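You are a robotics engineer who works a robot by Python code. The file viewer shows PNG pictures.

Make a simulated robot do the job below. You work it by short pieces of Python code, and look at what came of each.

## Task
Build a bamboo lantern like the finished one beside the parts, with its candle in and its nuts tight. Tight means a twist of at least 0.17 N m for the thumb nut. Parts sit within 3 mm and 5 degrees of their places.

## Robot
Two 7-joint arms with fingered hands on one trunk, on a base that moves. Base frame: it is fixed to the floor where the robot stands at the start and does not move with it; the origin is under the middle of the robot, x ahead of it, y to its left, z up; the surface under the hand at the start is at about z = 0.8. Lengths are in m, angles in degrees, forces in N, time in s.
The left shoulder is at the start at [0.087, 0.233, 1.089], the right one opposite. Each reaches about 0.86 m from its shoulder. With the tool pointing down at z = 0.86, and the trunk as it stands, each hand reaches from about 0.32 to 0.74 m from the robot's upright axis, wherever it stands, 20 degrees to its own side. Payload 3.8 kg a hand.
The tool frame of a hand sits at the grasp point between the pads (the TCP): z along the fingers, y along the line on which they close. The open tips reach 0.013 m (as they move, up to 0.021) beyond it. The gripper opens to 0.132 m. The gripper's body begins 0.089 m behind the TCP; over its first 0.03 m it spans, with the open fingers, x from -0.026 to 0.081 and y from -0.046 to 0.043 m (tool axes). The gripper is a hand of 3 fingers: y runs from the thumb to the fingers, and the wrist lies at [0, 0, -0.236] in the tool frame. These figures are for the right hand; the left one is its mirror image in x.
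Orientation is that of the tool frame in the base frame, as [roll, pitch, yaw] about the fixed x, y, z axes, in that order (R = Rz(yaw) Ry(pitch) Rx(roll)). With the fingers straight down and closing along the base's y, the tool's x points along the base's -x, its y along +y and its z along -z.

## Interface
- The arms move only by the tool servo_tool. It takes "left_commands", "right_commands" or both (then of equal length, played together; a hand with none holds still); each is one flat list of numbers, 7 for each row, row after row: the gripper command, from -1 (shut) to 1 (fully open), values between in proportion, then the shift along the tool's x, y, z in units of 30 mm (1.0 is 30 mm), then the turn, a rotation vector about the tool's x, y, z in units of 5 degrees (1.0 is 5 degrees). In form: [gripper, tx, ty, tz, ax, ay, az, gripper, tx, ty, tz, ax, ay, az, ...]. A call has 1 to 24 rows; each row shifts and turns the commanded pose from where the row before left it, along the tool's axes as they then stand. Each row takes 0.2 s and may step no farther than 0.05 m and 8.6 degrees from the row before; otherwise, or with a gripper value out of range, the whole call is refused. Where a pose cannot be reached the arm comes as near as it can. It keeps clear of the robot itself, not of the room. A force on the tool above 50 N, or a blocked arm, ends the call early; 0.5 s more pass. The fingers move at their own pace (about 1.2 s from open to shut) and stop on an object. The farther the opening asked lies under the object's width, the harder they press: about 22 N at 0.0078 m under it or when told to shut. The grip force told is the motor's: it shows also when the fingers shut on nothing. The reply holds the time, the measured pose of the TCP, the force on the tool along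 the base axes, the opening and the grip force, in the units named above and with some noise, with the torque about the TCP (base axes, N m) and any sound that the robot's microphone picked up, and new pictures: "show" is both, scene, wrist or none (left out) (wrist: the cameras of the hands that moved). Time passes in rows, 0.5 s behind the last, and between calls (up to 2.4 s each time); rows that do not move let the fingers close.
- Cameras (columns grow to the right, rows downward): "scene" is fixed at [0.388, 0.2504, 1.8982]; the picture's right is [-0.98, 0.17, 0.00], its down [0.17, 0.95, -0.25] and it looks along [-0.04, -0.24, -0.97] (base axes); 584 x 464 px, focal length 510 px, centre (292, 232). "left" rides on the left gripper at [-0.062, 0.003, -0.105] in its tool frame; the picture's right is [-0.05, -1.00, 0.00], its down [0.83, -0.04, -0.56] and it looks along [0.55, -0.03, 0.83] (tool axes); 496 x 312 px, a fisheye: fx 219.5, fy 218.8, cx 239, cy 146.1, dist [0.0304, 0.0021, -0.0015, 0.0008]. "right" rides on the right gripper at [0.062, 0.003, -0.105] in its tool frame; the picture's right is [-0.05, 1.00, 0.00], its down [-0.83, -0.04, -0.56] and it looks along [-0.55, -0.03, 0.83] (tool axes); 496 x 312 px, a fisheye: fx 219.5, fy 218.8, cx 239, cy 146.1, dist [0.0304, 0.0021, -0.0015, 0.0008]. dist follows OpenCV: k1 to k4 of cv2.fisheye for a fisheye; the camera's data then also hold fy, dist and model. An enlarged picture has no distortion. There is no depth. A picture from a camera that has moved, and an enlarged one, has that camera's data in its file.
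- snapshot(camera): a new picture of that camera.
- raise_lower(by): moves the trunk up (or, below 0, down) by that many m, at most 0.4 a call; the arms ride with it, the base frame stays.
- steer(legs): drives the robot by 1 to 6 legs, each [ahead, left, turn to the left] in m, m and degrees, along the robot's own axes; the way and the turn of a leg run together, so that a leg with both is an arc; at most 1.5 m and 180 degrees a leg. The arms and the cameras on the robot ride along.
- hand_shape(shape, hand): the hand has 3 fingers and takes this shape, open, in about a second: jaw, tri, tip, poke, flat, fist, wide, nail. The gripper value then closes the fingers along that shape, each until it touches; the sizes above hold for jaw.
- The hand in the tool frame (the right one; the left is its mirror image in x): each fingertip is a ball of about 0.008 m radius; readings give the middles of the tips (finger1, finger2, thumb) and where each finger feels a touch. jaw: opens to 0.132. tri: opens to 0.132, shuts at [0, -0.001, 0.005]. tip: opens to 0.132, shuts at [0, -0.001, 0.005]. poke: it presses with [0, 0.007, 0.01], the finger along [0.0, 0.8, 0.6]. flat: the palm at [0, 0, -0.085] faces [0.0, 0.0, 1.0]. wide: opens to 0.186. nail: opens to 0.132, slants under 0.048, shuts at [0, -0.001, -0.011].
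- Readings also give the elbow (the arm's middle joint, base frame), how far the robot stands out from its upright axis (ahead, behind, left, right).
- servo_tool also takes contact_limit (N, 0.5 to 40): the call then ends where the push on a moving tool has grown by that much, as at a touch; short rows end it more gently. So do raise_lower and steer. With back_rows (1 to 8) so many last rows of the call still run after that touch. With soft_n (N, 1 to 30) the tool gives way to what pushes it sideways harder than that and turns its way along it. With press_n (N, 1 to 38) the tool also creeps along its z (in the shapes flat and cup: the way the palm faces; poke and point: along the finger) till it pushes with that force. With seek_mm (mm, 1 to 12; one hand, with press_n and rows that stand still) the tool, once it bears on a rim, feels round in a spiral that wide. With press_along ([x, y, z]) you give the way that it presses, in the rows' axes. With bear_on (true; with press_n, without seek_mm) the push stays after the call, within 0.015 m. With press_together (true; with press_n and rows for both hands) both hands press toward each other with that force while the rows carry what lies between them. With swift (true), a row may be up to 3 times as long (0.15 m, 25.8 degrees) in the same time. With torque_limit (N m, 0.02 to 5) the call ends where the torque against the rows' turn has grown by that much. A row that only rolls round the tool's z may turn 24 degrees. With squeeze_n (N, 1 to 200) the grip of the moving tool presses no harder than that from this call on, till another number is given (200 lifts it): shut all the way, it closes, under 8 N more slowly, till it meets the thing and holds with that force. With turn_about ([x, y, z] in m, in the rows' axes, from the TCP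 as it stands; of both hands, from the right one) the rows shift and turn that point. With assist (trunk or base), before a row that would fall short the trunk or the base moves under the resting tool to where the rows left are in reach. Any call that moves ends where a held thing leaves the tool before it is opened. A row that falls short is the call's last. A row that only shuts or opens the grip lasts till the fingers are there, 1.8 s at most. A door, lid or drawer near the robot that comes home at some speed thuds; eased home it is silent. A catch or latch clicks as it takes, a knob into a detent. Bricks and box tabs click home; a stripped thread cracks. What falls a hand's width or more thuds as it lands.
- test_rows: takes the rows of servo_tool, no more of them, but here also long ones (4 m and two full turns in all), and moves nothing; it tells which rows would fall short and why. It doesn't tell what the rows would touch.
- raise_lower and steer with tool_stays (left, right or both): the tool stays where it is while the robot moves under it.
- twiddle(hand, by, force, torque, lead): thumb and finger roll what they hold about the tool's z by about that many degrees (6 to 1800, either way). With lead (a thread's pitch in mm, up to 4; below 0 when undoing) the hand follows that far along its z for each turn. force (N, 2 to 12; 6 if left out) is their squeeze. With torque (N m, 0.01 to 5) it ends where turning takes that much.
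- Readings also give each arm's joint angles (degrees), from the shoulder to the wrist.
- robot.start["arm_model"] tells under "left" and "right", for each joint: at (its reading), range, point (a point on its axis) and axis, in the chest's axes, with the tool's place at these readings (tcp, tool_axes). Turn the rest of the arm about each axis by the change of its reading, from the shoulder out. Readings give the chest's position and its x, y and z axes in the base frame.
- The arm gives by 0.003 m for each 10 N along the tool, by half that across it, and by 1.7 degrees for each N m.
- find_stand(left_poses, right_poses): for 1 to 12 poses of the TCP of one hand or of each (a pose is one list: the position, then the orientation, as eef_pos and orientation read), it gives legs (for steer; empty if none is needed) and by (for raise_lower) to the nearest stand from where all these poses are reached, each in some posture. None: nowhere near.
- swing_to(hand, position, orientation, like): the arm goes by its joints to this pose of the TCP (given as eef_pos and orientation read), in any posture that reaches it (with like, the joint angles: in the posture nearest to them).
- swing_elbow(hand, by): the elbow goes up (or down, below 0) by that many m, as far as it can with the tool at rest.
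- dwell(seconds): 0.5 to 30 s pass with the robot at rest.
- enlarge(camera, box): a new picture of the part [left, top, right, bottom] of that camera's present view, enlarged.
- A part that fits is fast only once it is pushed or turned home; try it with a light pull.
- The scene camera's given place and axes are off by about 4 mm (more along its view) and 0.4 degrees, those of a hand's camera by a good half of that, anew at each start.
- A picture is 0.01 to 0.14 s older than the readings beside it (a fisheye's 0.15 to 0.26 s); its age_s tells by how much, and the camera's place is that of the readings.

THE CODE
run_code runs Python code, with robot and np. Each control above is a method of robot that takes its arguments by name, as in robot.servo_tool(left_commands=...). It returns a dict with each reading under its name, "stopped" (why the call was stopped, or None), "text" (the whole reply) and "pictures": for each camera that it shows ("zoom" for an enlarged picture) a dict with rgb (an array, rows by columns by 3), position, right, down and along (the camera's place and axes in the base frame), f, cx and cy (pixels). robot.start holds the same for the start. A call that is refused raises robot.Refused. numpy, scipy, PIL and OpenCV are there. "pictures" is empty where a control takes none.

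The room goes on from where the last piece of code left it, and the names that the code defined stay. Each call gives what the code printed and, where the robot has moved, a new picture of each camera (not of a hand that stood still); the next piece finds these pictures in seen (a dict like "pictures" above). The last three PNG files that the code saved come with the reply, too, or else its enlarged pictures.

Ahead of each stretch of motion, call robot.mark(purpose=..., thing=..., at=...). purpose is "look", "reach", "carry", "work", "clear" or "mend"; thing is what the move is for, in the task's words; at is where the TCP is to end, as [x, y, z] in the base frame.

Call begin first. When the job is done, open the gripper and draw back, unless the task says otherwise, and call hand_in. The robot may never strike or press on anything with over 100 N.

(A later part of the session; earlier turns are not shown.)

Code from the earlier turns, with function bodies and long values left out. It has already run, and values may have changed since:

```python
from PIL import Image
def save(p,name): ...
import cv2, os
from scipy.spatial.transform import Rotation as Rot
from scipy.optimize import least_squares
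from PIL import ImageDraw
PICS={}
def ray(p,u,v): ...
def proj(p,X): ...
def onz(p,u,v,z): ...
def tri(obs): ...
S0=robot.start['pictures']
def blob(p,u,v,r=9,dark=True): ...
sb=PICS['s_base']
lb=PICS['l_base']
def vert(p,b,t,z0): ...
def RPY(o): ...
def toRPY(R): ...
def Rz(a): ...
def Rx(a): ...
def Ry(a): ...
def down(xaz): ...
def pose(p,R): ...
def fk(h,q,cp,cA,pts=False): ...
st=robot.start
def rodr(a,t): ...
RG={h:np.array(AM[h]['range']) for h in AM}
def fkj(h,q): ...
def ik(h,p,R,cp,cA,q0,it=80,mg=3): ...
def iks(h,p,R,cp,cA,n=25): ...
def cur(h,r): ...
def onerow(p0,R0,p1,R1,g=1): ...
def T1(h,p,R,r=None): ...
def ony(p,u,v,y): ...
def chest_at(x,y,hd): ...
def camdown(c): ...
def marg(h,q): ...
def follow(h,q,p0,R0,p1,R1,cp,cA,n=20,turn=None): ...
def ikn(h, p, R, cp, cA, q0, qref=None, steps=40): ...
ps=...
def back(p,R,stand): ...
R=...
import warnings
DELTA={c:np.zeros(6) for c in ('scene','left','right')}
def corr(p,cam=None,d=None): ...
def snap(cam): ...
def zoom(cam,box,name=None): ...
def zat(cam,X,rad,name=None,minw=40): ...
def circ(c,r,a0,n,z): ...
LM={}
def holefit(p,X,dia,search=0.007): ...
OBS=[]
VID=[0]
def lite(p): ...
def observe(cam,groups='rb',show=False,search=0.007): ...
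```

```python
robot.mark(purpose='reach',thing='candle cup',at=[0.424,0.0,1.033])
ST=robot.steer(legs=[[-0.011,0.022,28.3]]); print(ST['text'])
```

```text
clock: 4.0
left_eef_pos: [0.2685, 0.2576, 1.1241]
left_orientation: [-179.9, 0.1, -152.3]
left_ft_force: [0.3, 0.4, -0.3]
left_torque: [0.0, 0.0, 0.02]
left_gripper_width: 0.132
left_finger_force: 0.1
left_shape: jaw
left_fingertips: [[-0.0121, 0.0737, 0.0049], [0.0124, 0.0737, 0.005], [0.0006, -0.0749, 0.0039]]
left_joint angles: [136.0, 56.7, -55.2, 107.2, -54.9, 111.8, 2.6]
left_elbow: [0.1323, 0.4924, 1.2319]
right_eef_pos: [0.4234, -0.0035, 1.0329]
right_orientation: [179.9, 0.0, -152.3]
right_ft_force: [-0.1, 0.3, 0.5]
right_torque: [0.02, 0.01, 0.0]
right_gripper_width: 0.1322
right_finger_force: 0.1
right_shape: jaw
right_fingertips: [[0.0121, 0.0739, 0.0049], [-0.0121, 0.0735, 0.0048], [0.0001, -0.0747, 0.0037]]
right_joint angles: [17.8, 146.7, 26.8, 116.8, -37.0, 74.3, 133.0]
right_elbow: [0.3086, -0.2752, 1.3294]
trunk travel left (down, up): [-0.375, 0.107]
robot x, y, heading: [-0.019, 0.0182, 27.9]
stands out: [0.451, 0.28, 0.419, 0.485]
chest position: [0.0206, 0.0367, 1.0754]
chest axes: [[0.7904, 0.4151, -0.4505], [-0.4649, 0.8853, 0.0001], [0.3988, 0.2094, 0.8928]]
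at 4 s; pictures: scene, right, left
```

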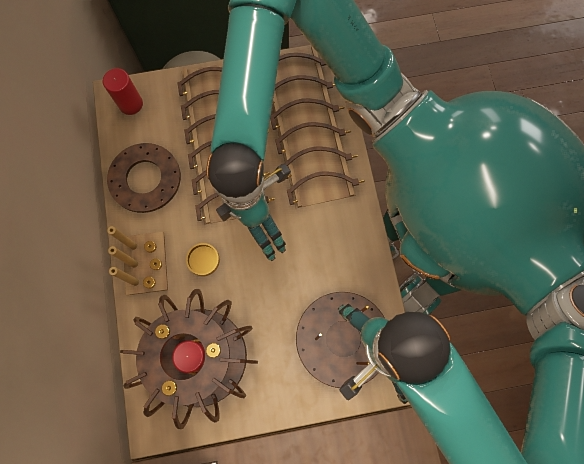

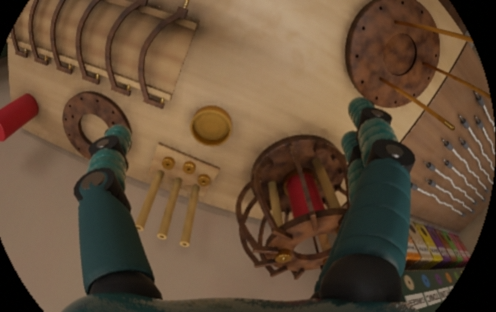

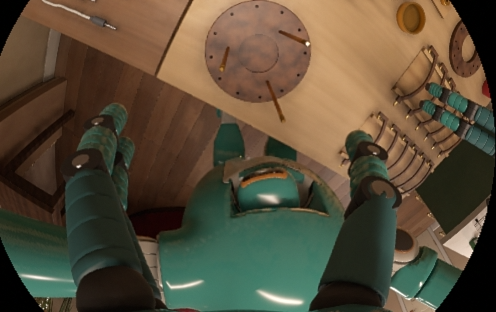

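```python
def tcp_from_cam(h,p):
    # tool frame implied by a picture's camera data and the readings' mount
    return None
for h in ('left','right'):
    p0=S0[h]; P,R=cur(h,st); p1=snap(h); P1,R1=cur(h,ST)
    print(h,R.T@(p0['position']-P),R1.T@(p1['position']-P1),R.T@p0['along'],R1.T@p1['along'],R.T@p0['right'],R1.T@p1['right'])
_=observe('scene','b',True,0.010); _=observe('left','b',True); _=observe('right','rb',True,0.009)
p=zat('right',[0.585,0.215,0.9],0.135,'r_model')
p=zat('right',[0.675,-0.01,0.87],0.10,'r_rack')
p=zat('left',[0.278,0.228,0.87],0.12,'l_base')
```

```text
left [-0.0625  0.0052 -0.105 ] [-0.0623  0.0045 -0.1029] [ 0.5535 -0.0289  0.8324] [ 0.5562 -0.0276  0.8305] [-0.0505 -0.9987 -0.0011] [-0.0523 -0.9987  0.0018]
right [ 0.0611  0.0034 -0.1043] [ 0.0613  0.0039 -0.1042] [-0.5566 -0.0285  0.8303] [-0.5543 -0.0314  0.8317] [-0.0518  0.9986 -0.0004] [-0.0531  0.9987  0.0023]
view 4 scene 8 {'b0': [-3.6, -6.4], 'b1': [-2.6, -6.8], 'b2': [-1.4, -6.6], 'b7': [-2.1, -2.5], 'b8': [-3.3, -2.6], 'b9': [-4.2, -3.3], 'b10': [-4.7, -4.6], 'b11': [-4.4, -5.5]}
view 5 left 10 {'b0': [2.5, -6.7], 'b3': [5.0, -4.7], 'b4': [4.7, -3.6], 'b5': [4.0, -2.6], 'b6': [3.0, -2.1], 'b7': [1.8, -2.3], 'b8': [0.9, -2.9], 'b9': [0.3, -3.9], 'b10': [0.4, -5.1], 'b11': [1.2, -6.3]}
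view 6 right 15 {'r5': [3.0, -0.1], 'R1': [3.0, -0.2], 'r6': [2.9, 0.2], 'r7': [2.6, 0.5], 'r8': [2.5, 0.5], 'R2': [2.4, 0.7], 'r9': [2.0, 0.4], 'r10': [1.9, 0.3], 'r11': [1.9, -0.0], 'b0': [6.2, -2.3], 'b1': [7.4, -1.9], 'b8': [4.4, 1.6], 'b9': [4.0, 0.2], 'b10': [4.2, -1.0], 'b11': [4.9, -2.0]}
at 4 s; pictures: r_model.png, r_rack.png, l_base.png
```

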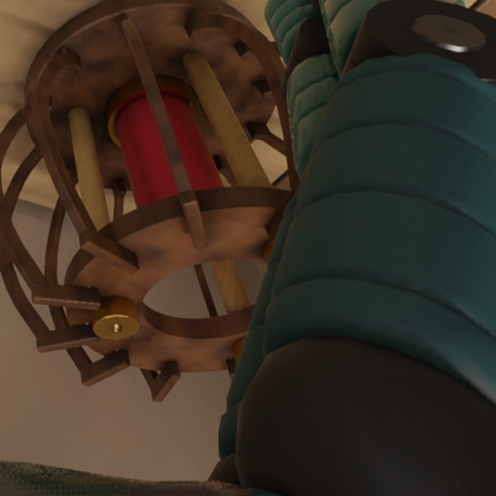

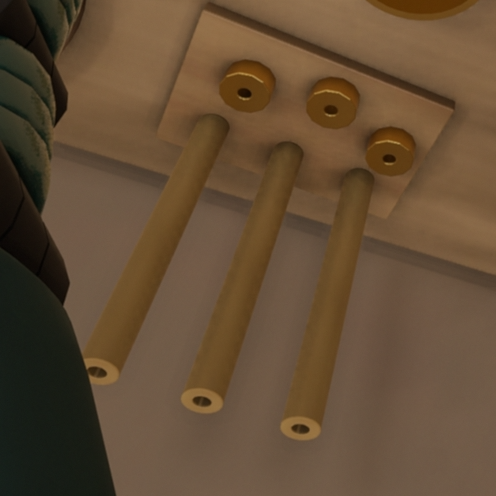

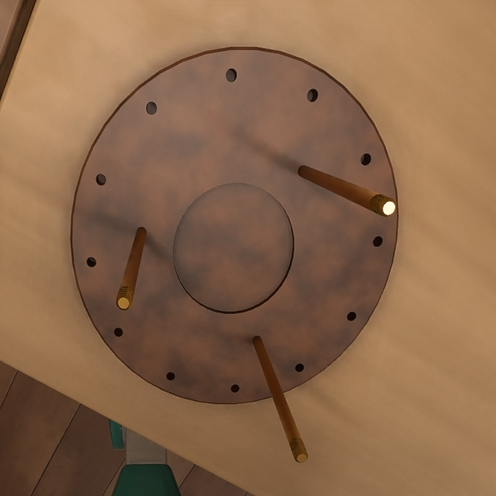

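```python
from scipy.spatial.transform import Slerp
GRIP={'left':1.0,'right':1.0}
def gw(w): return float(np.clip(w/0.132*2-1,-1,1))
def dense(p0,R0,wps,blend=0.04):
    # wps: list of (p,R); returns dense samples with rounded corners
    P=[np.array(p0,float)]+[np.array(w[0],float) for w in wps]; Rs=Rot.from_matrix([R0]+[w[1] for w in wps])
    n=len(P)-1; sl=Slerp(np.arange(n+1),Rs); P=np.array(P)
    L=[max(np.linalg.norm(P[i+1]-P[i]),np.degrees((Rs[i].inv()*Rs[i+1]).magnitude())*0.0056,1e-6) for i in range(n)]
    def at(s): i=min(int(s),n-1); return P[i]+(P[i+1]-P[i])*(s-i)
    S=np.linspace(0,n,200*n+1); X=np.array([at(s) for s in S]); U=S.copy()
    for i in range(1,n):
        b=blend[i-1] if hasattr(blend,'__len__') else blend
        a0=min(b/L[i-1],0.5); a1=min(b/L[i],0.5)
        if b<=0: continue
        m=(S>=i-a0)&(S<=i+a1); t=np.linspace(0,1,m.sum())[:,None]; s0,s1=S[m][0],S[m][-1]
        X[m]=(1-t)**2*at(s0)+2*t*(1-t)*P[i]+t**2*at(s1); U[m]=((1-t)**2*s0+2*t*(1-t)*i+t**2*s1)[:,0]
    return X,sl(np.clip(U,0,n)),U
def plan(p0,R0,wps,blend=0.04,v=0.042,w=7.8,n=None,ramp=2.5):
    X,Rs,U=dense(p0,R0,wps,blend)
    c=np.maximum(np.linalg.norm(np.diff(X,axis=0),axis=1)/v,np.degrees((Rs[:-1].inv()*Rs[1:]).magnitude())/w)+1e-9
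    C=np.r_[0,np.cumsum(c)]; tot=C[-1]
    def prof(n): k=np.arange(n)+0.5; return np.minimum(1,np.minimum(k,n-k)/ramp+0.1)
    if n is None:
        n=1
        while prof(n).sum()<tot: n+=1
    s=np.r_[0,np.cumsum(prof(n))]; s=s/s[-1]*tot; idx=np.interp(s,C,np.arange(len(C)))
    out=[]
    for f in idx[1:]:
        i=min(int(f),len(X)-2); t=f-i
        out.append((X[i]*(1-t)+X[i+1]*t,(Rs[i]*Rot.from_rotvec((Rs[i].inv()*Rs[i+1]).as_rotvec()*t)).as_matrix(),U[i]*(1-t)+U[i+1]*t))
    return out
def rows_of(p0,R0,path,g):
    rows=[]; p,R=p0,R0
    for k,(p1,R1,u) in enumerate(path):
        rows.append([float(a) for a in onerow(p,R,p1,R1,g(u) if callable(g) else g)]); p,R=p1,R1
    return rows
LOG=[]
def brief(r,hs=('left','right')):
    for h in hs:
        print(h[0].upper(),r[h+'_eef_pos'],r[h+'_orientation'],'F',r.get(h+'_mean force',r[h+'_ft_force']),'T',r[h+'_torque'],'w',r[h+'_gripper_width'],'gf',r[h+'_finger_force'],'q',np.round(r[h+'_joint angles']).astype(int).tolist())
    known=('clock','left_','right_','trunk travel','robot x','stands out','chest ')
    ex=[l for l in r['text'].split('\n') if not l.startswith(known) or 'touch' in l]
    if ex or r['stopped']: print('   !',r['stopped'],ex)
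def go(left=None,right=None,gl=None,gr=None,test=False,blend=0.04,v=0.042,w=7.8,hold=0,n=None,start=None,quiet=False,**kw):
    global ST
    T={h:x for h,x in (('left',left),('right',right)) if x is not None}; G={'left':gl,'right':gr}
    S={h:(start[h] if start and h in start else cur(h,ST)) for h in T}
    N=n or max(len(plan(*S[h],T[h],blend,v,w)) for h in T); RW={}
    for h in T:
        g=GRIP[h] if G[h] is None else G[h]
        RW[h]=rows_of(*S[h],plan(*S[h],T[h],blend,v,w,n=N),g); RW[h]+=[[RW[h][-1][0]]+[0.]*6]*hold
    N+=hold
    if test:
        k=int(np.ceil(N/24)); a={}
        for h in T:
            pth=plan(*S[h],T[h],blend,v,w,n=N-hold); pth=pth[::-1][::k][::-1]; a[h+'_commands']=sum(rows_of(*S[h],pth,1.0),[])
        t=robot.test_rows(**a)['text']; print(N,'rows:',[l for l in t.split('\n') if 'fingertips' not in l]); return 'every row' in t
    k=int(np.ceil(N/24)); cuts=np.linspace(0,N,k+1).round().astype(int)
    for a,b in zip(cuts[:-1],cuts[1:]):
        ST=robot.servo_tool(**{h+'_commands':sum(RW[h][a:b],[]) for h in T},**kw); LOG.append(ST['text'])
        for h in T: GRIP[h]=RW[h][b-1][0]
        if ST['stopped']: break
    if not quiet:
        brief(ST,list(T))
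        for h in T:
            p,R=cur(h,ST); print('   err',h,((p-np.array(T[h][-1][0]))*1000).round(1),np.degrees(Rot.from_matrix(R@T[h][-1][1].T).as_rotvec()).round(2),'rows',N)
    return ST
LPARK=(np.array([0.27,0.45,0.99]),Rx(-30)@camdown(90)); print(LPARK[1])
go(left=[LPARK],test=True)
cp=np.array(ST['chest position']); cA=np.array(ST['chest axes'])
print(follow('left',np.array(ST['left_joint angles']),*cur('left',ST),*LPARK,cp,cA))
```

```text
[[-0.    -1.     0.   ]
 [-0.866  0.    -0.5  ]
 [ 0.5   -0.    -0.866]]
11 rows: ['every row is in reach']
(array([104.9705,  88.246 , -62.3699,  97.7045, -48.4878,  93.4397,  11.8472]), np.float64(0.0002975077154011513), array([[-0.0444,  0.199 ,  1.0664],
       [-0.0476,  0.2666,  1.0794],
       [-0.0494,  0.3617,  1.0968],
       [-0.0241,  0.5833,  1.1428],
       [ 0.0723,  0.598 ,  1.1634],
       [ 0.27  ,  0.5681,  1.1947],
       [ 0.27  ,  0.5406,  1.1471]]))
at 4 s; pictures: scene
```

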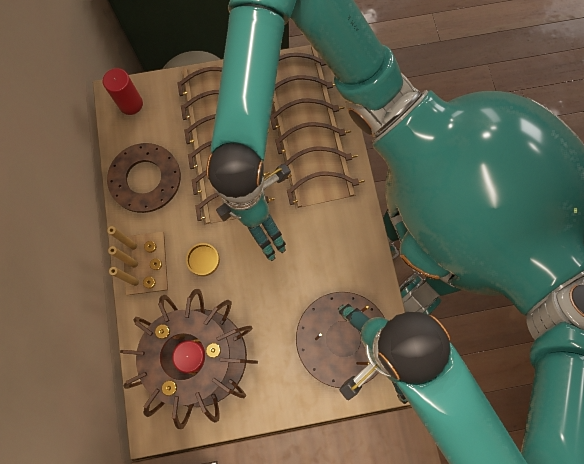

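```python
def sheet(ps,name,cols=3,size=None,marks=None):
    ims=[]
    for i,p in enumerate(ps):
        im=Image.fromarray(np.asarray(p['rgb']).astype(np.uint8)); d=ImageDraw.Draw(im)
        if marks and marks[i] is not None:
            for u,v in marks[i]: d.line([u-4,v,u+4,v],fill=(0,255,255)); d.line([u,v-4,u,v+4],fill=(0,255,255))
        ims.append(im)
    W=max(i.width for i in ims); H=max(i.height for i in ims); rows=(len(ims)+cols-1)//cols
    S=Image.new('RGB',(W*min(cols,len(ims)),H*rows))
    for k,im in enumerate(ims): S.paste(im,((k%cols)*W,(k//cols)*H))
    S.save(name+'.png')
RODS=np.array([[0.2417,0.1822,0.989],[0.258,0.279,0.989],[0.334,0.217,0.989]])
ZL=[zat('left',X,0.02) for X in RODS]; ZR=[zat('right',X,0.02) for X in RODS]; ZS=zat('scene',RODS[2],0.05)
sheet(ZL,'a'); sheet([z for z in ZR if z is not None]+[ZS],'b',cols=4)
print([z is None for z in ZR])
p=zat('right',[0.5406,0.005,0.81],0.045,'r_cup')
```

```text
[False, False, False]
at 4 s; pictures: a.png, r_cup.png
```

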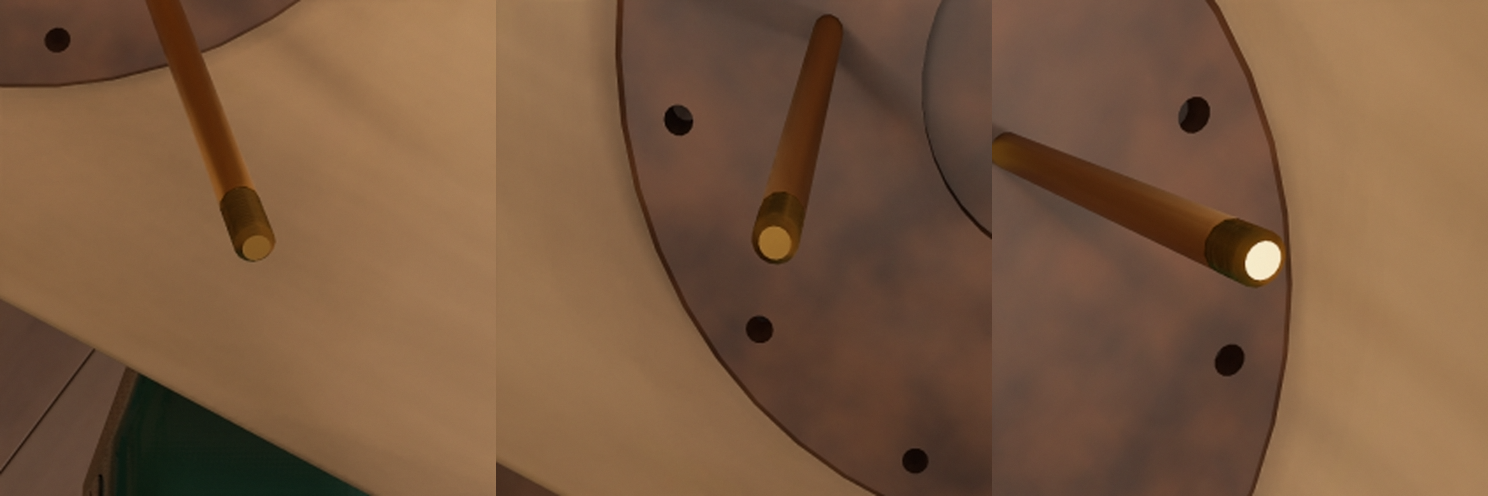

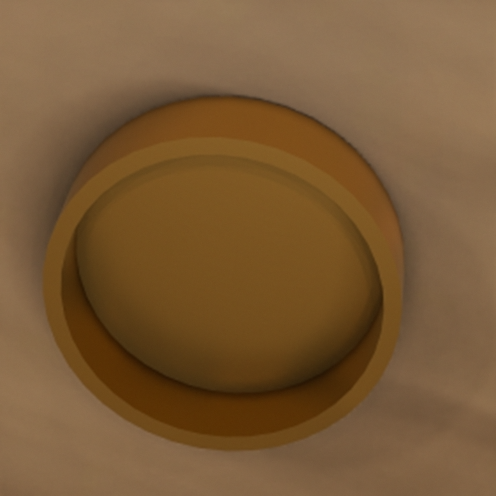

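View /workdir/runs/start0/b.png

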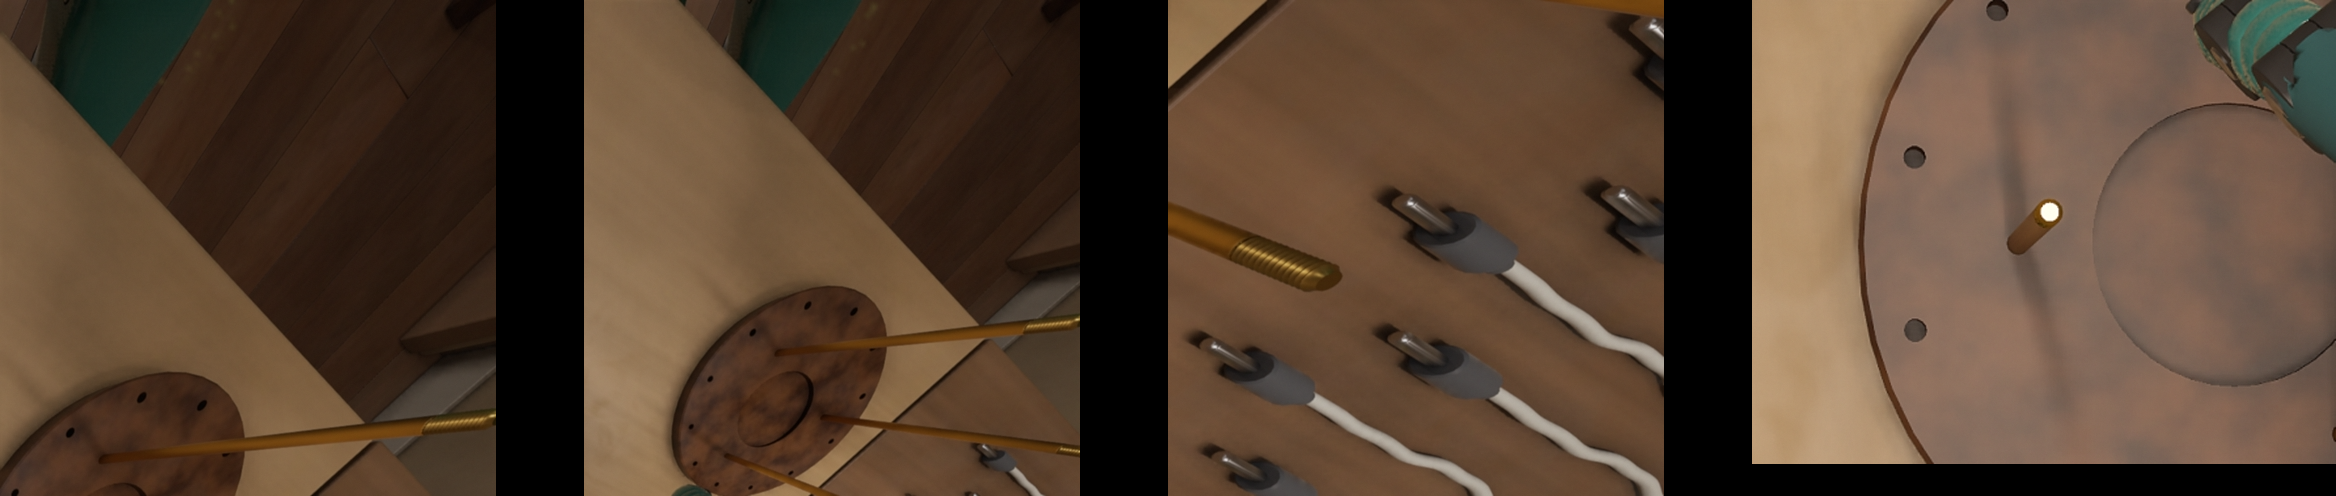

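```python
def addobs(vid,p,cam,n,u,v):
    q=lite(p); q['cam']=cam; OBS.append((vid,q,n,u+0.5,v+0.5))
for z,n,uv in zip(ZL,('t0','t1','t2'),((256,247),(279,243),(271,260))):
    b=blob(z,*uv,r=26 if n!='t0' else 20,dark=False); print(n,b); addobs(5,z,'left',n,*(b[:2] if n!='t0' else uv))
addobs(4,ZS,'scene','t2',*blob(ZS,297,211,14,False)[:2]); addobs(6,ZR[2],'right','t2',156,276)
addobs(1,sb,'scene','t0',*blob(sb,302,102,10,False)[:2]); addobs(1,sb,'scene','t1',*blob(sb,312,365,10,False)[:2])
addobs(2,lb,'left','t2',144,264)
SP=np.array([0.2772,0.2280,0.818,5.0,0.088, 0.6487,-0.2096,0.815,-1.5,0.0717,0.056,15.0, 0.056,0.989,-15.0])
def struct(s):
    L={}
    for k,X in enumerate(circ(s[0:2],s[4],s[3],12,s[2])): L['b%d'%k]=X
    for k,X in enumerate(circ(s[5:7],s[9],s[8],12,s[7])): L['r%d'%k]=X
    for k,X in enumerate(circ(s[5:7],s[10],s[8]+s[11],3,s[7])): L['R%d'%k]=X
    for k,X in zip((2,1,0),circ(s[0:2],s[12],s[3]+s[14],3,s[13])): L['t%d'%k]=X
    return L
EPS={}
def BA(sig_t=0.001,sig_r=0.12,upd=True,views=None):
    global SP
    O=[o for o in OBS if views is None or o[0] in views]
    vs=sorted({o[0] for o in O if o[1]['cam']!='scene'}); cams=['scene','left','right']
    grp={}
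    for o in O: grp.setdefault((o[0],o[1]['cam'],o[1]['f'],o[1]['cx'],o[1]['cy']),[]).append(o)
    def res(x,det=False):
        L=struct(x[:15]); D={c:x[15+6*i:21+6*i] for i,c in enumerate(cams)}; E={v:x[33+6*i:39+6*i] for i,v in enumerate(vs)}; r=[]; info=[]
        for k,os_ in grp.items():
            p=os_[0][1]; q=corr(p,d=D[p['cam']]+(E[k[0]] if k[0] in E else 0)); X=np.array([L[o[2]] for o in os_])
            e=(proj(q,X)-np.array([o[3:5] for o in os_]))/p['f']*((X-q['position'])@q['along'])[:,None]*1000
            r.append(e.ravel()/0.1); info+=[(o[0],o[2],ee) for o,ee in zip(os_,e)]
        if det: return info
        for c in cams: k=1 if c=='scene' else 0.6; r.append(D[c]/np.r_[[0.004*k]*3,[np.radians(0.4*k)]*3])
        for v in vs: r.append(E[v]/np.r_[[sig_t]*3,[np.radians(sig_r)]*3])
        return np.concatenate(r)
    x0=np.r_[SP,np.concatenate([DELTA[c] for c in cams]),np.concatenate([EPS.get(v,np.zeros(6)) for v in vs])]
    s=least_squares(res,x0,loss='soft_l1',f_scale=2.0,x_scale='jac',max_nfev=60); x=s.x
    print('struct',x[:15]); sc_=np.r_[[1000]*3,[57.3]*3]
    for i,c in enumerate(cams): print(c,(x[15+6*i:21+6*i]*sc_).round(2))
    info=res(x,True)
    for v in sorted({o[0] for o in O}):
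        e=np.array([i[2] for i in info if i[0]==v]); print(' view',v,[o[1]['cam'] for o in O if o[0]==v][0],len(e),'rms %.2f'%np.sqrt((e**2).mean()),(x[33+6*vs.index(v):39+6*vs.index(v)]*sc_).round(2) if v in vs else '',[(i[1],i[2].round(1).tolist()) for i in info if i[0]==v and np.linalg.norm(i[2])>0.45])
    if upd:
        SP=x[:15].copy(); LM.update(struct(SP))
        for i,c in enumerate(cams): DELTA[c]=x[15+6*i:21+6*i].copy()
        for i,v in enumerate(vs): EPS[v]=x[33+6*i:39+6*i].copy()
BA()
```

```text
t0 (np.float64(260.5), np.float64(261.5), np.float64(2.256758334191025))
t1 (np.float64(278.35135135135135), np.float64(242.21879021879022), np.float64(31.453253031430968))
t2 (np.float64(270.633608815427), np.float64(260.08264462809916), np.float64(37.23651251415192))
struct [  0.2815   0.224    0.8257   4.5083   0.0858   0.6497  -0.2086   0.8156  -1.5274   0.0717   0.0558  14.9838   0.0559   0.9905 -15.0309]
scene [-2.14 -0.89  1.28 -0.1  -0.1   0.41]
left [-0.04 -1.43  0.28 -0.12  0.15  0.11]
right [ 3.01 -0.19 -1.88  0.13 -0.05 -0.14]
 view 1 scene 21 rms 0.11  []
 view 2 left 12 rms 0.10 [ 0.34 -0.88  0.13 -0.11 -0.    0.01] []
 view 3 right 20 rms 0.08 [ 0.36 -0.08  0.24 -0.01 -0.04  0.  ] []
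 view 4 scene 9 rms 0.07  []
 view 5 left 13 rms 0.05 [-0.34  0.59 -0.08  0.07  0.04  0.02] []
 view 6 right 16 rms 0.08 [ 0.09  0.05 -0.56  0.04  0.02 -0.04] []
at 4 s; pictures: none, as the robot has not moved
```

```python
def cv(p,cam,vid=None): 
    q=corr(p,cam,DELTA[cam]+(EPS[vid] if vid in EPS else 0)); return q
def fitcirc(obs,x0,fix=None):
    # obs: list of (pic,[(u,v)..]); horizontal circle x,y,z,r
    def res(x):
        r=[]
        for p,uvs in obs:
            for u,v in uvs: X=onz(p,u+0.5,v+0.5,x[2]); r.append(np.hypot(*(X[:2]-x[:2]))-x[3])
        if fix: r+=[(x[i]-val)*100 for i,val in fix.items()]
        return np.array(r)*1000
    s=least_squares(res,x0); return s.x,np.abs(s.fun).max().round(2)
rc=cv(PICS['r_cup'],'right',6); scup=cv(PICS['s_cup'],'scene')
CUP,e=fitcirc([(rc,[(43,275),(402,300),(225,137),(225,450),(100,400),(350,405)]),(scup,[(134,222),(436,222),(287,74),(283,371)])],[0.54,0,0.82,0.035]); print('cup rim',CUP,e)
o,d=ray(rc,228,95); s_=np.linspace(0.3,0.45,1500); X=o+d*s_[:,None]; i=np.argmax(np.hypot(*(X[:,:2]-CUP[:2]).T)<CUP[3]); print('cup bottom',X[i])
print('inner',fitcirc([(rc,[(61,277),(384,298),(225,155),(225,436)]),(scup,[(150,222),(421,222),(287,90),(283,356)])],CUP))
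sc_c=cv(PICS['s_candle'],'scene'); rt=cv(PICS['r_thumb'],'right',3)
print('wick base',tri([(sc_c,196,166),(rt,359,253)]),'tip',tri([(sc_c,189,154),(rt,357,259)]))
print('candle top',fitcirc([(sc_c,[(110,168),(284,160),(200,88),(193,245)]),(rt,[(333,247),(387,254),(360,268),(360,236)])],[0.66,-0.4,0.905,0.029]))
lbb=cv(PICS['l_base'],'left',5)
print('recess',fitcirc([(lbb,[(173,252),(294,245),(236,183),(232,313)])],[0.28,0.22,0.825,0.037],{2:SP[2]}))
print('base',fitcirc([(lbb,[(74,225),(396,215),(245,50),(235,403)])],[0.28,0.22,0.825,0.1],{2:SP[2]}))
q0=np.array(ST['right_joint angles'])
for zz in (1.0,0.95):
    q1,e,P=ikn('right',[0.543,0.003,zz],down(10),cp,cA,np.array([110,60,-65,105,-75,90,0.]),qref=np.array([125,45,-70,105,-70,95,0.])); print(q1.round(0),e,P[3])
    for s_ in np.linspace(0,1,9):
        T,R,P=fk('right',q0+(q1-q0)*s_,cp,cA,True); print('   ',T.round(3),R[:,2].round(2),P[3].round(2))
```

```text
cup rim [0.5444 0.0042 0.8228 0.0348] 0.75
cup bottom [ 0.5122 -0.0091  0.8038]
inner (array([0.5442, 0.0046, 0.8235, 0.0313]), np.float64(0.25))
wick base (array([ 0.6615, -0.3994,  0.9111]), [0.0001, 0.0001]) tip (array([ 0.6613, -0.3991,  0.9183]), [0.0003, 0.0003])
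candle top (array([ 0.6609, -0.3978,  0.9117,  0.0288]), np.float64(1.37))
recess (array([0.2816, 0.2238, 0.8257, 0.0361]), np.float64(0.09))
base (array([0.2814, 0.2234, 0.8257, 0.0958]), np.float64(0.35))
[117.  83. -67. 104. -73. 102. -22.] 2.5857549463769002e-05 [ 0.4574 -0.2749  1.1664]
    [ 0.423 -0.003  1.034] [-0.  0. -1.] [ 0.31 -0.27  1.33]
    [ 0.461 -0.047  1.059] [ 0.05  0.09 -0.99] [ 0.3  -0.33  1.31]
    [ 0.488 -0.083  1.065] [ 0.07  0.16 -0.98] [ 0.3  -0.37  1.27]
    [ 0.507 -0.104  1.055] [ 0.05  0.22 -0.97] [ 0.32 -0.39  1.23]
    [ 0.522 -0.107  1.036] [ 0.01  0.26 -0.97] [ 0.34 -0.4   1.19]
    [ 0.532 -0.091  1.016] [-0.04  0.26 -0.96] [ 0.37 -0.39  1.16]
    [ 0.538 -0.063  1.001] [-0.07  0.21 -0.97] [ 0.41 -0.36  1.15]
    [ 0.541 -0.03   0.995] [-0.07  0.12 -0.99] [ 0.44 -0.32  1.15]
    [0.543 0.003 1.   ] [ 0. -0. -1.] [ 0.46 -0.27  1.17]
[112.  83. -69. 107. -76.  95. -21.] 2.9473187290679097e-05 [ 0.4582 -0.2817  1.1515]
    [ 0.423 -0.003  1.034] [-0.  0. -1.] [ 0.31 -0.27  1.33]
    [ 0.462 -0.047  1.053] [ 0.05  0.08 -1.  ] [ 0.3  -0.33  1.31]
    [ 0.49  -0.084  1.053] [ 0.07  0.15 -0.99] [ 0.3  -0.37  1.27]
    [ 0.51  -0.105  1.039] [ 0.05  0.21 -0.98] [ 0.32 -0.39  1.23]
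    [ 0.524 -0.107  1.015] [ 0.01  0.24 -0.97] [ 0.34 -0.4   1.19]
    [ 0.534 -0.091  0.989] [-0.03  0.24 -0.97] [ 0.37 -0.39  1.16]
    [ 0.539 -0.063  0.967] [-0.07  0.2  -0.98] [ 0.41 -0.36  1.14]
    [ 0.541 -0.03   0.953] [-0.06  0.12 -0.99] [ 0.44 -0.33  1.14]
    [0.543 0.003 0.95 ] [ 0. -0. -1.] [ 0.46 -0.28  1.15]
at 4 s; pictures: none, as the robot has not moved
```

```python
robot.mark(purpose='clear',thing='lantern base',at=LPARK[0].tolist())
go(left=[LPARK])
q1,e,P=ikn('right',[0.544,0.004,0.97],down(10),cp,cA,np.array([110,60,-65,105,-75,90,0.]),qref=np.array([125,45,-70,105,-70,95,0.]))
robot.mark(purpose='reach',thing='candle cup',at=[0.544,0.004,0.97])
ST=robot.swing_to(hand='right',position=[0.544,0.004,0.97],orientation=[float(a) for a in toRPY(down(10))],like=[float(a) for a in q1]); brief(ST); print(ST['clock'],ST['chest position'])
```

```text
L [0.2714, 0.4507, 0.9888] [179.9, -30.0, -90.1] F [0.7, 0.6, 0.3] T [-0.01, 0.01, -0.01] w 0.132 gf 0.1 q [111, 89, -70, 98, -47, 92, 10]
   ! None ["left joints allow a turn about the tool's z of: [190.0, -170.0]"]
   err left [ 1.4  0.7 -1.2] [ 0.    0.09 -0.15] rows 11
L [0.2715, 0.4502, 0.9884] [179.8, -30.0, -90.0] F [-0.2, 0.0, 0.4] T [0.01, 0.0, -0.02] w 0.132 gf 0.1 q [112, 89, -72, 98, -46, 91, 10]
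R [0.5436, 0.0035, 0.9697] [-179.9, -0.2, 9.8] F [0.4, 0.2, 0.4] T [-0.01, 0.0, 0.02] w 0.1322 gf 0.1 q [117, 84, -71, 106, -74, 97, -21]
10.7 [0.0202, 0.0365, 1.0735]
at 11 s; pictures: scene, right, left
```

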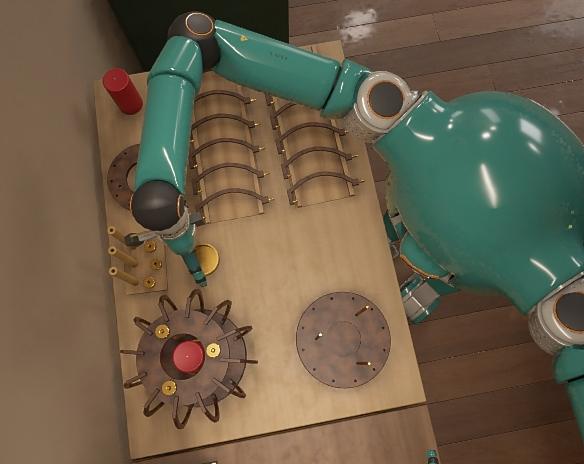

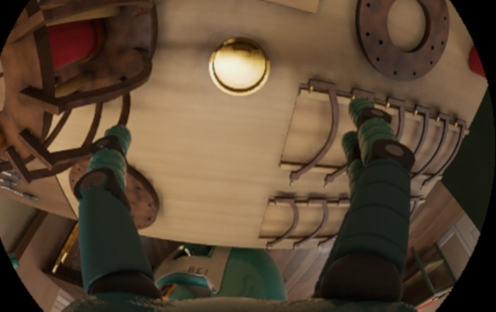

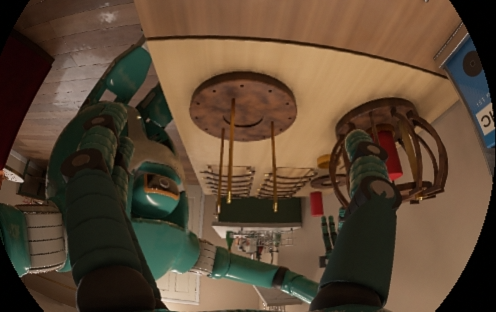

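```python
def brief(r,hs=('left','right')):
    for h in hs:
        print(h[0].upper(),r[h+'_eef_pos'],r[h+'_orientation'],'F',r.get(h+'_mean force',r[h+'_ft_force']),'T',r[h+'_torque'],'w',r[h+'_gripper_width'],'gf',r[h+'_finger_force'],'q',np.round(r[h+'_joint angles']).astype(int).tolist())
    known=('clock','left_','right_','trunk travel','robot x','stands out','chest ','left joints allow','right joints allow')
    ex=[l for l in r['text'].split('\n') if not l.startswith(known) or 'touch' in l]
    if ex or r['stopped']: print('   !',r['stopped'],ex)
def holes_only(): return {k:v for k,v in LM.items() if k[0]!='t'}
_=observe('scene','b',False,0.005); _=observe('left','b',False,0.005); _=observe('right','rb',False,0.005)
VR={}
VR[8]=cur('left',ST); VR[9]=cur('right',ST); VR[2]=cur('left',st); VR[3]=cur('right',st)
VR[5]=(np.array([0.2685,0.2576,1.1241]),RPY([-179.9,0.1,-152.3])); VR[6]=(np.array([0.4234,-0.0035,1.0329]),RPY([179.9,0.0,-152.3]))
ZL=[zat('left',LM['t%d'%k],0.015,minw=30) for k in range(3)]
sheet(ZL,'a',marks=[proj(corr(z),LM['t%d'%k]) for k,z in enumerate(ZL)])
p=zat('scene',[0.2815,0.224,0.87],0.11,'s_base2')
p=zat('right',[0.544,0.004,0.82],0.045,'r_cup2')
```

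```text
view 7 scene 12 [-0.05  0.01]
view 8 left 7 [4.51 1.99]
view 9 right 6 [ 6.52 -3.78]
at 11 s; pictures: a.png, s_base2.png, r_cup2.png
```

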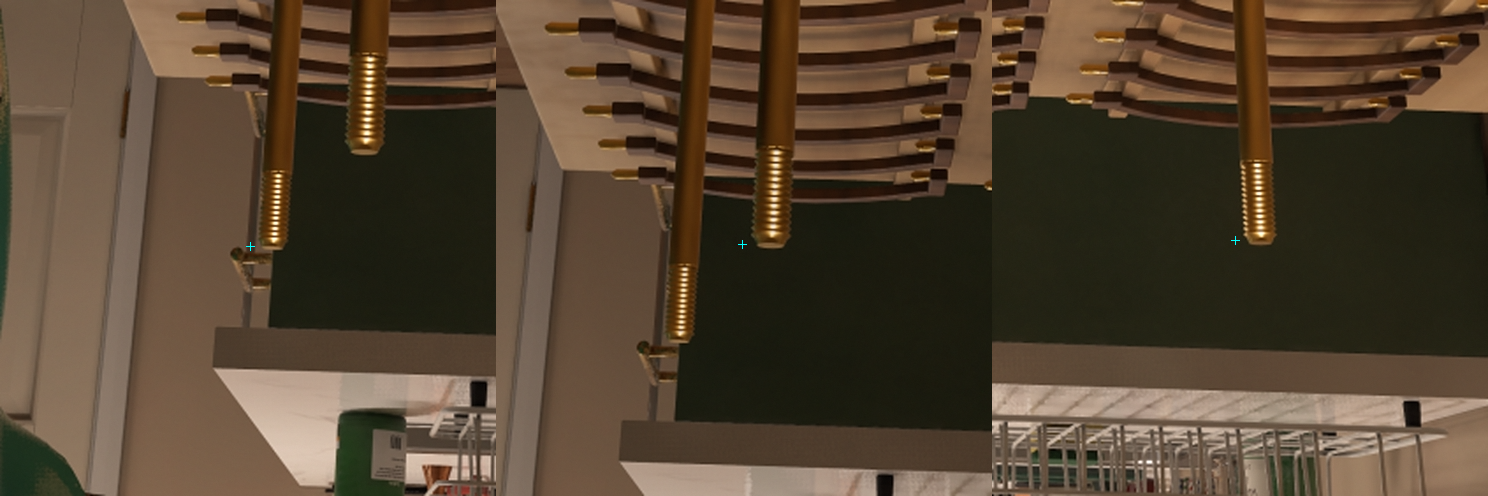

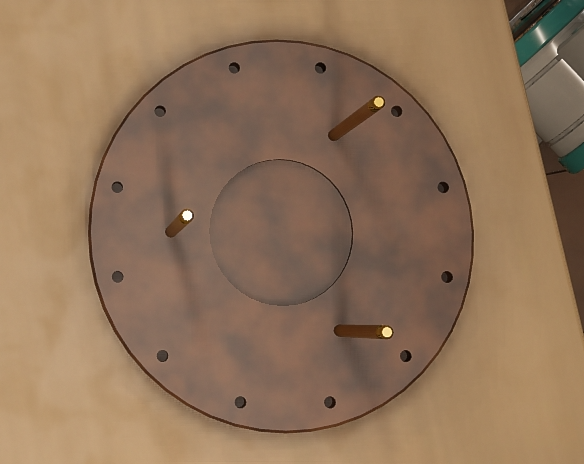

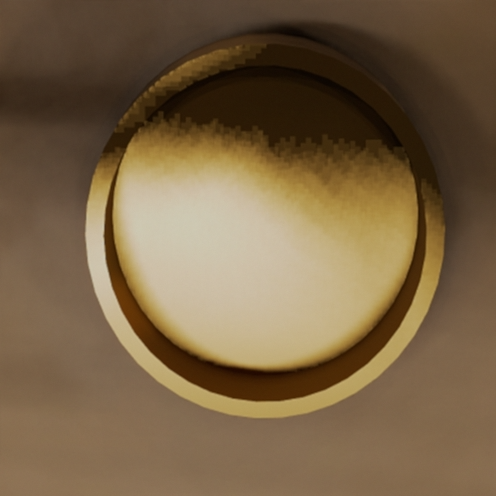

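```python
for z,n,uv in zip(ZL,('t0','t1','t2'),((273.5,248),(770-496,245.5),(1260.5-992,243.5))): addobs(8,z,'left',n,*uv)
s2=PICS['s_base2']
for n,uv in (('t0',(378,102)),('t1',(386,331)),('t2',(187,215))): addobs(7,s2,'scene',n,*blob(s2,*uv,9,False)[:2])
BA()
OBS[:]=[o for o in OBS if not (o[0] in (8,9) and o[2][0]!='t')]
VID[0]=7; _=observe('left','b',False,0.006); _=observe('right','rb',False,0.006)
BA()
def mounts():
    for v,(P,R) in sorted(VR.items()):
        p=[o[1] for o in OBS if o[0]==v][0]; cam=p['cam']; q=cv(p,cam,v)
        A=np.stack([q['right'],q['down'],q['along']],1); A0=np.stack([p['right'],p['down'],p['along']],1)
        print(v,cam,'fit',(R.T@(q['position']-P)*1000).round(1),np.degrees(Rot.from_matrix(R.T@A).as_rotvec()).round(2),' given',(R.T@(p['position']-P)*1000).round(1),np.degrees(Rot.from_matrix(R.T@A0).as_rotvec()).round(2))
mounts()
```

```text
struct [  0.2833   0.2249   0.8224   4.3904   0.0863   0.6526  -0.2108   0.8126  -1.6395   0.0721   0.0561  14.9885   0.0562   0.9886 -15.0111]
scene [-3.89 -0.36 -1.68 -0.1  -0.09  0.53]
left [-0.39 -3.58  0.01 -0.1   0.05  0.19]
right [ 1.5  -0.06 -0.47  0.08 -0.11 -0.07]
 view 1 scene 21 rms 0.11  []
 view 2 left 12 rms 0.09 [ 0.57 -0.78 -0.12 -0.09  0.08  0.06] []
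 view 3 right 20 rms 0.08 [ 0.47 -0.09  0.54  0.02 -0.05  0.01] []
 view 4 scene 9 rms 0.07  []
 view 5 left 13 rms 0.05 [ 0.16  0.42 -0.27  0.08  0.06  0.03] []
 view 6 right 16 rms 0.13 [ 0.28 -0.07 -0.25  0.03  0.02 -0.02] [('t2', [0.3, 0.5])]
 view 7 scene 15 rms 0.13  [('b10', [-0.1, 0.5])]
 view 8 left 10 rms 0.12 [-0.85 -0.19  0.4  -0.02 -0.14 -0.04] []
 view 9 right 6 rms 0.02 [-0.49  0.15 -0.36 -0.03  0.   -0.01] []
view 8 left 11 [1.84 0.05]
view 9 right 21 [ 0.37 -0.37]
struct [  0.2832   0.2249   0.8224   4.3975   0.0863   0.6527  -0.2108   0.8123  -1.6439   0.0721   0.0561  14.9827   0.0561   0.9887 -15.0099]
scene [-3.76 -0.4  -1.63 -0.1  -0.1   0.52]
left [-0.46 -3.35 -0.08 -0.06  0.06  0.18]
right [ 1.45 -0.14 -0.36  0.08 -0.11 -0.06]
 view 1 scene 21 rms 0.11  []
 view 2 left 12 rms 0.10 [ 0.52 -0.9  -0.04 -0.11  0.09  0.07] []
 view 3 right 20 rms 0.09 [ 0.42 -0.06  0.54  0.03 -0.05  0.01] []
 view 4 scene 9 rms 0.07  []
 view 5 left 13 rms 0.04 [ 0.26  0.27 -0.13  0.06  0.05  0.02] []
 view 6 right 16 rms 0.15 [ 0.29 -0.12 -0.3   0.02  0.03 -0.03] [('t2', [0.5, 0.6])]
 view 7 scene 15 rms 0.13  [('b10', [-0.1, 0.5])]
 view 8 left 14 rms 0.10 [-0.92  0.07  0.16  0.03 -0.13 -0.04] []
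 view 9 right 21 rms 0.06 [-0.47  0.15 -0.3  -0.03 -0.01  0.01] []
2 left fit [ -66.1    5.3 -102.7] [-25.76  27.55 -89.71]  given [ -62.5    5.2 -105. ] [-25.82  27.25 -89.94]
3 right fit [  61.     5.3 -104. ] [-25.82 -27.43  90.01]  given [  61.1    3.4 -104.3] [-26.03 -27.39  89.99]
5 left fit [ -64.9    4.8 -101.4] [-25.94  27.43 -89.89]  given [ -62.3    4.5 -102.9] [-26.08  27.31 -90.05]
6 right fit [  61.8    5.7 -104.6] [-25.62 -27.4   90.01]  given [  61.3    3.9 -104.2] [-25.78 -27.4   90.05]
8 left fit [ -65.3    4.7 -102.2] [-25.89  27.42 -89.8 ]  given [ -62.7    3.2 -104.1] [-25.85  27.41 -89.95]
9 right fit [  62.6    3.8 -103.7] [-25.69 -27.37  90.  ]  given [  62.3    2.8 -103.2] [-25.83 -27.3   90.  ]
at 11 s; pictures: 289_zoom.png, 291_zoom.png, 293_zoom.png
```

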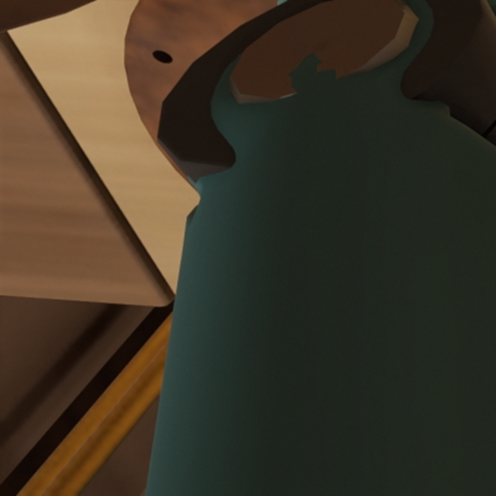

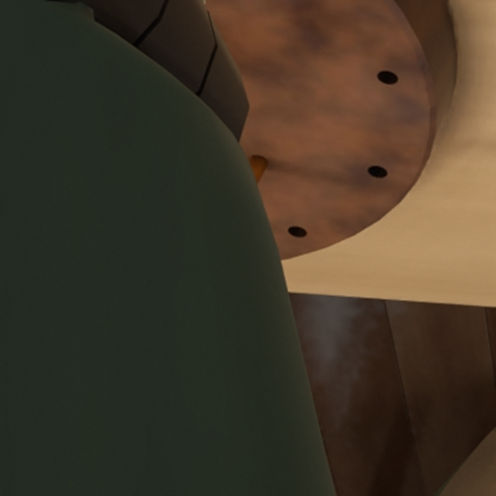

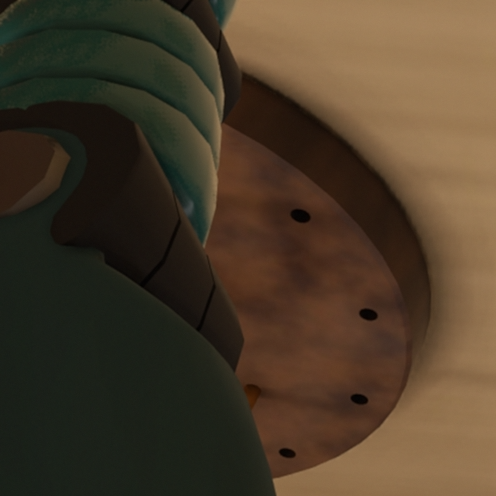

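```python
rc=cv(PICS['r_cup'],'right',6); scup=cv(PICS['s_cup'],'scene'); rc2=cv(PICS['r_cup2'],'right',9)
CUP,e=fitcirc([(rc,[(61,277),(384,298),(225,155),(225,436)]),(scup,[(150,222),(421,222),(287,90),(283,356)]),(rc2,[(104,235),(427,235),(265,401),(265,66)])],[0.54,0,0.82,0.031]); print('cup inner',CUP,e)
print('outer',fitcirc([(rc2,[(86,232),(445,232),(265,418)])],CUP,{2:CUP[2]}))
# side box of the hand, from the start picture of the scene camera
ph=cv(PICS['s_rhand'],'scene'); P,R=cur('right',st)
def intool(p,u,v,ax,val,P,R):
    o,d=ray(p,u,v); o=R.T@(o-P); d=R.T@d; return o+d*(val-o[ax])/d[ax]
for nm,uv,y in [('box top far',(143,126),-0.015),('box top near',(148,153),0.015),('box bottom',(153,191),0.015),('palm L',(207,235),0.035),('palm R',(316,225),0.035),('palm top L',(186,150),0.01),('palm top R',(324,130),0.01),('cam',(440,125),0.015),('cam',(388,153),0.015),('cam',(412,93),-0.01),('fing L',(226,258),0.046),('fing R',(319,250),0.046),('knuckle L',(243,345),0.075),('knuckle R',(331,338),0.075)]:
    print(nm,(intool(ph,*uv,1,y,P,R)*1000).round(0))
P,R=cur('right',ST)
p=zat('left',P+[0,0,0.1],0.13,'l_rh')
p=zat('scene',P+[0,0,0.1],0.11,'s_rh')
```

```text
cup inner [0.5471 0.0037 0.8202 0.0315] 0.24
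outer (array([0.5471, 0.0035, 0.8202, 0.035 ]), np.float64(0.0))
box top far [ -46.  -15. -122.]
box top near [ -45.   15. -148.]
box bottom [ -47.   15. -118.]
palm L [ -27.   35. -108.]
palm R [  22.   35. -101.]
palm top L [ -29.   10. -137.]
palm top R [  31.   10. -135.]
cam [  82.   15. -132.]
cam [  59.   15. -116.]
cam [  74.  -10. -120.]
fing L [ -21.   46. -105.]
fing R [ 21.  46. -98.]
knuckle L [-20.  75. -77.]
knuckle R [ 20.  75. -69.]
at 11 s; pictures: l_rh.png, s_rh.png
```

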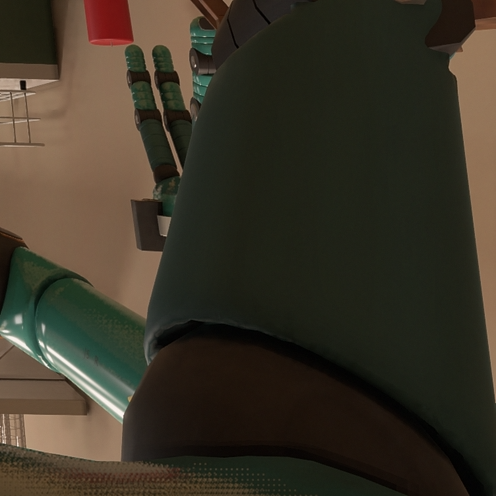

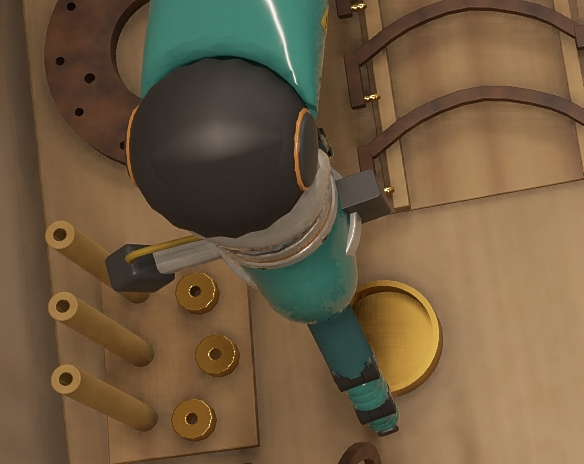

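```python
BC=SP[:2].copy(); BZ=SP[2]
z=zat('left',[*BC,BZ],0.04,'l_rec'); q=cv(z,'left',8)
sheet([z],'l_rec',marks=[np.vstack([proj(q,circ(BC,0.0362,0,24,BZ)),proj(q,circ(BC,0.0362,0,24,BZ-0.005))[13:23]])])
robot.mark(purpose='reach',thing='candle cup',at=[0.5471,0.0036,0.82])
go(right=[([0.5471,0.0036,0.865],down(10))],gr=gw(0.088),hold=1)
print(ST['right_fingertips'])
```

```text
R [0.5484, 0.0041, 0.8651] [180.0, 0.2, 10.2] F [-0.3, 0.0, -0.2] T [0.0, -0.01, 0.03] w 0.0865 gf 0.1 q [105, 82, -74, 109, -82, 85, -21]
   err right [1.3 0.5 0.1] [-0.04  0.2   0.2 ] rows 6
[[0.0119, 0.0515, 0.0056], [-0.0125, 0.0519, 0.0051], [0.0, -0.0525, 0.0036]]
at 12 s; pictures: scene, right, l_rec.png
```

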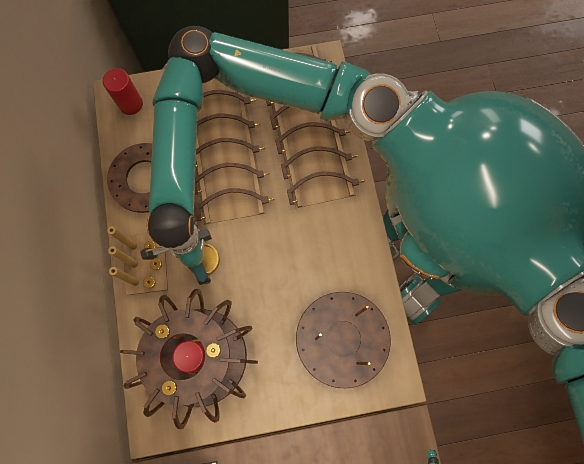

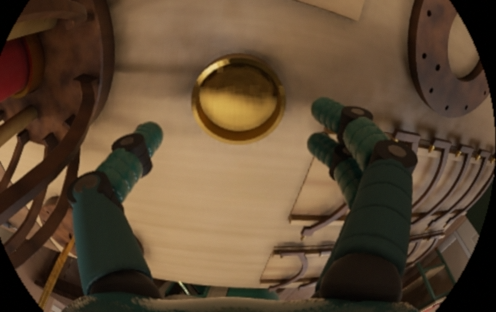

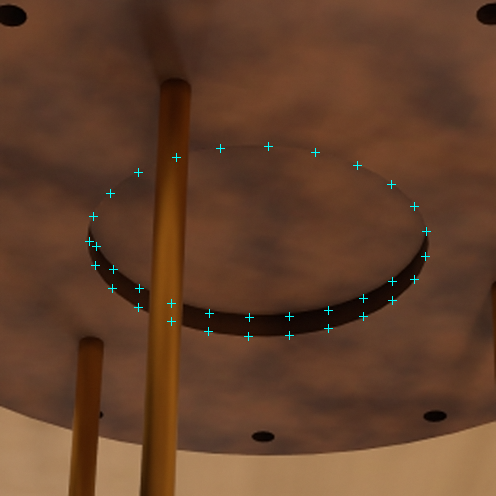

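```python
MOUNT={}
def camA(q): return np.stack([q['right'],q['down'],q['along']],1)
def calc_mounts():
    for cam in ('left','right'):
        T=[];Rr=[]
        for v,(P,R) in VR.items():
            o=[o[1] for o in OBS if o[0]==v]
            if not o or o[0]['cam']!=cam or v not in EPS: continue
            q=cv(o[0],cam,v); T.append(R.T@(q['position']-P)); Rr.append(R.T@camA(q))
        MOUNT[cam]=(np.mean(T,0),Rot.from_matrix(Rr).mean().as_matrix()); print(cam,len(T),(MOUNT[cam][0]*1000).round(2),(np.std(T,0)*1000).round(2),np.degrees(Rot.from_matrix(MOUNT[cam][1]).as_rotvec()).round(2))
calc_mounts()
def resect(v):
    O=[o for o in OBS if o[0]==v]; cam=O[0][1]['cam']
    def res(e):
        r=[]
        for o in O:
            q=corr(o[1],d=DELTA[cam]+e); X=LM[o[2]]; r.append((proj(q,X)[0]-o[3:5])/q['f']*((X-q['position'])@q['along'])*1000/0.1)
        return np.r_[np.concatenate(r),e/np.r_[[0.0008]*3,[np.radians(0.1)]*3]]
    s=least_squares(res,np.zeros(6),loss='soft_l1',f_scale=2,x_scale='jac'); EPS[v]=s.x
    return np.sqrt((s.fun[:-6]**2).mean())*0.1
VIEW={}
def locate(h,groups='rb',search=0.005):
    out=observe(h,groups,False,search); v=VID[0]; VR[v]=cur(h,ST); VIEW[h]=v
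    if len(out)>=2: print('  resect rms %.2f'%resect(v),(EPS[v]*np.r_[[1000]*3,[57.3]*3]).round(2))
    q=cv(snap(h),h,v); R=camA(q)@MOUNT[h][1].T; P=q['position']-R@MOUNT[h][0]
    p0,R0=cur(h,ST); print('  tool',P,toRPY(R).round(2),'minus reading',((P-p0)*1000).round(1),np.degrees(Rot.from_matrix(R@R0.T).as_rotvec()).round(2))
    return P,R
def toolcam(p,h=None):
    # the picture with its camera put in the tool frame
    h=h or p['cam']; q=dict(p); q['position']=MOUNT[h][0]; A=MOUNT[h][1]; q['right'],q['down'],q['along']=A[:,0],A[:,1],A[:,2]; return q
TP=locate('right','r')
z=zat('right',CUP[:3],0.04,'r_cup3'); q=cv(z,'right',VIEW['right'])
sheet([z],'r_cup3',marks=[proj(q,circ(CUP,0.035,0,24,CUP[2]))])
```

```text
left 3 [ -65.43    4.95 -102.09] [0.49 0.27 0.57] [-25.86  27.46 -89.8 ]
right 3 [  61.8     4.91 -104.12] [0.62 0.8  0.35] [-25.71 -27.4   90.01]
view 10 right 7 [ 1.67 -0.53]
  resect rms 0.11 [ 0.18  1.57  1.24  0.06 -0.05 -0.09]
  tool [0.5482 0.0044 0.8646] [-179.92    0.14   10.17] minus reading [-0.2  0.3 -0.5] [ 0.09 -0.04 -0.03]
at 12 s; pictures: r_cup3.png
```

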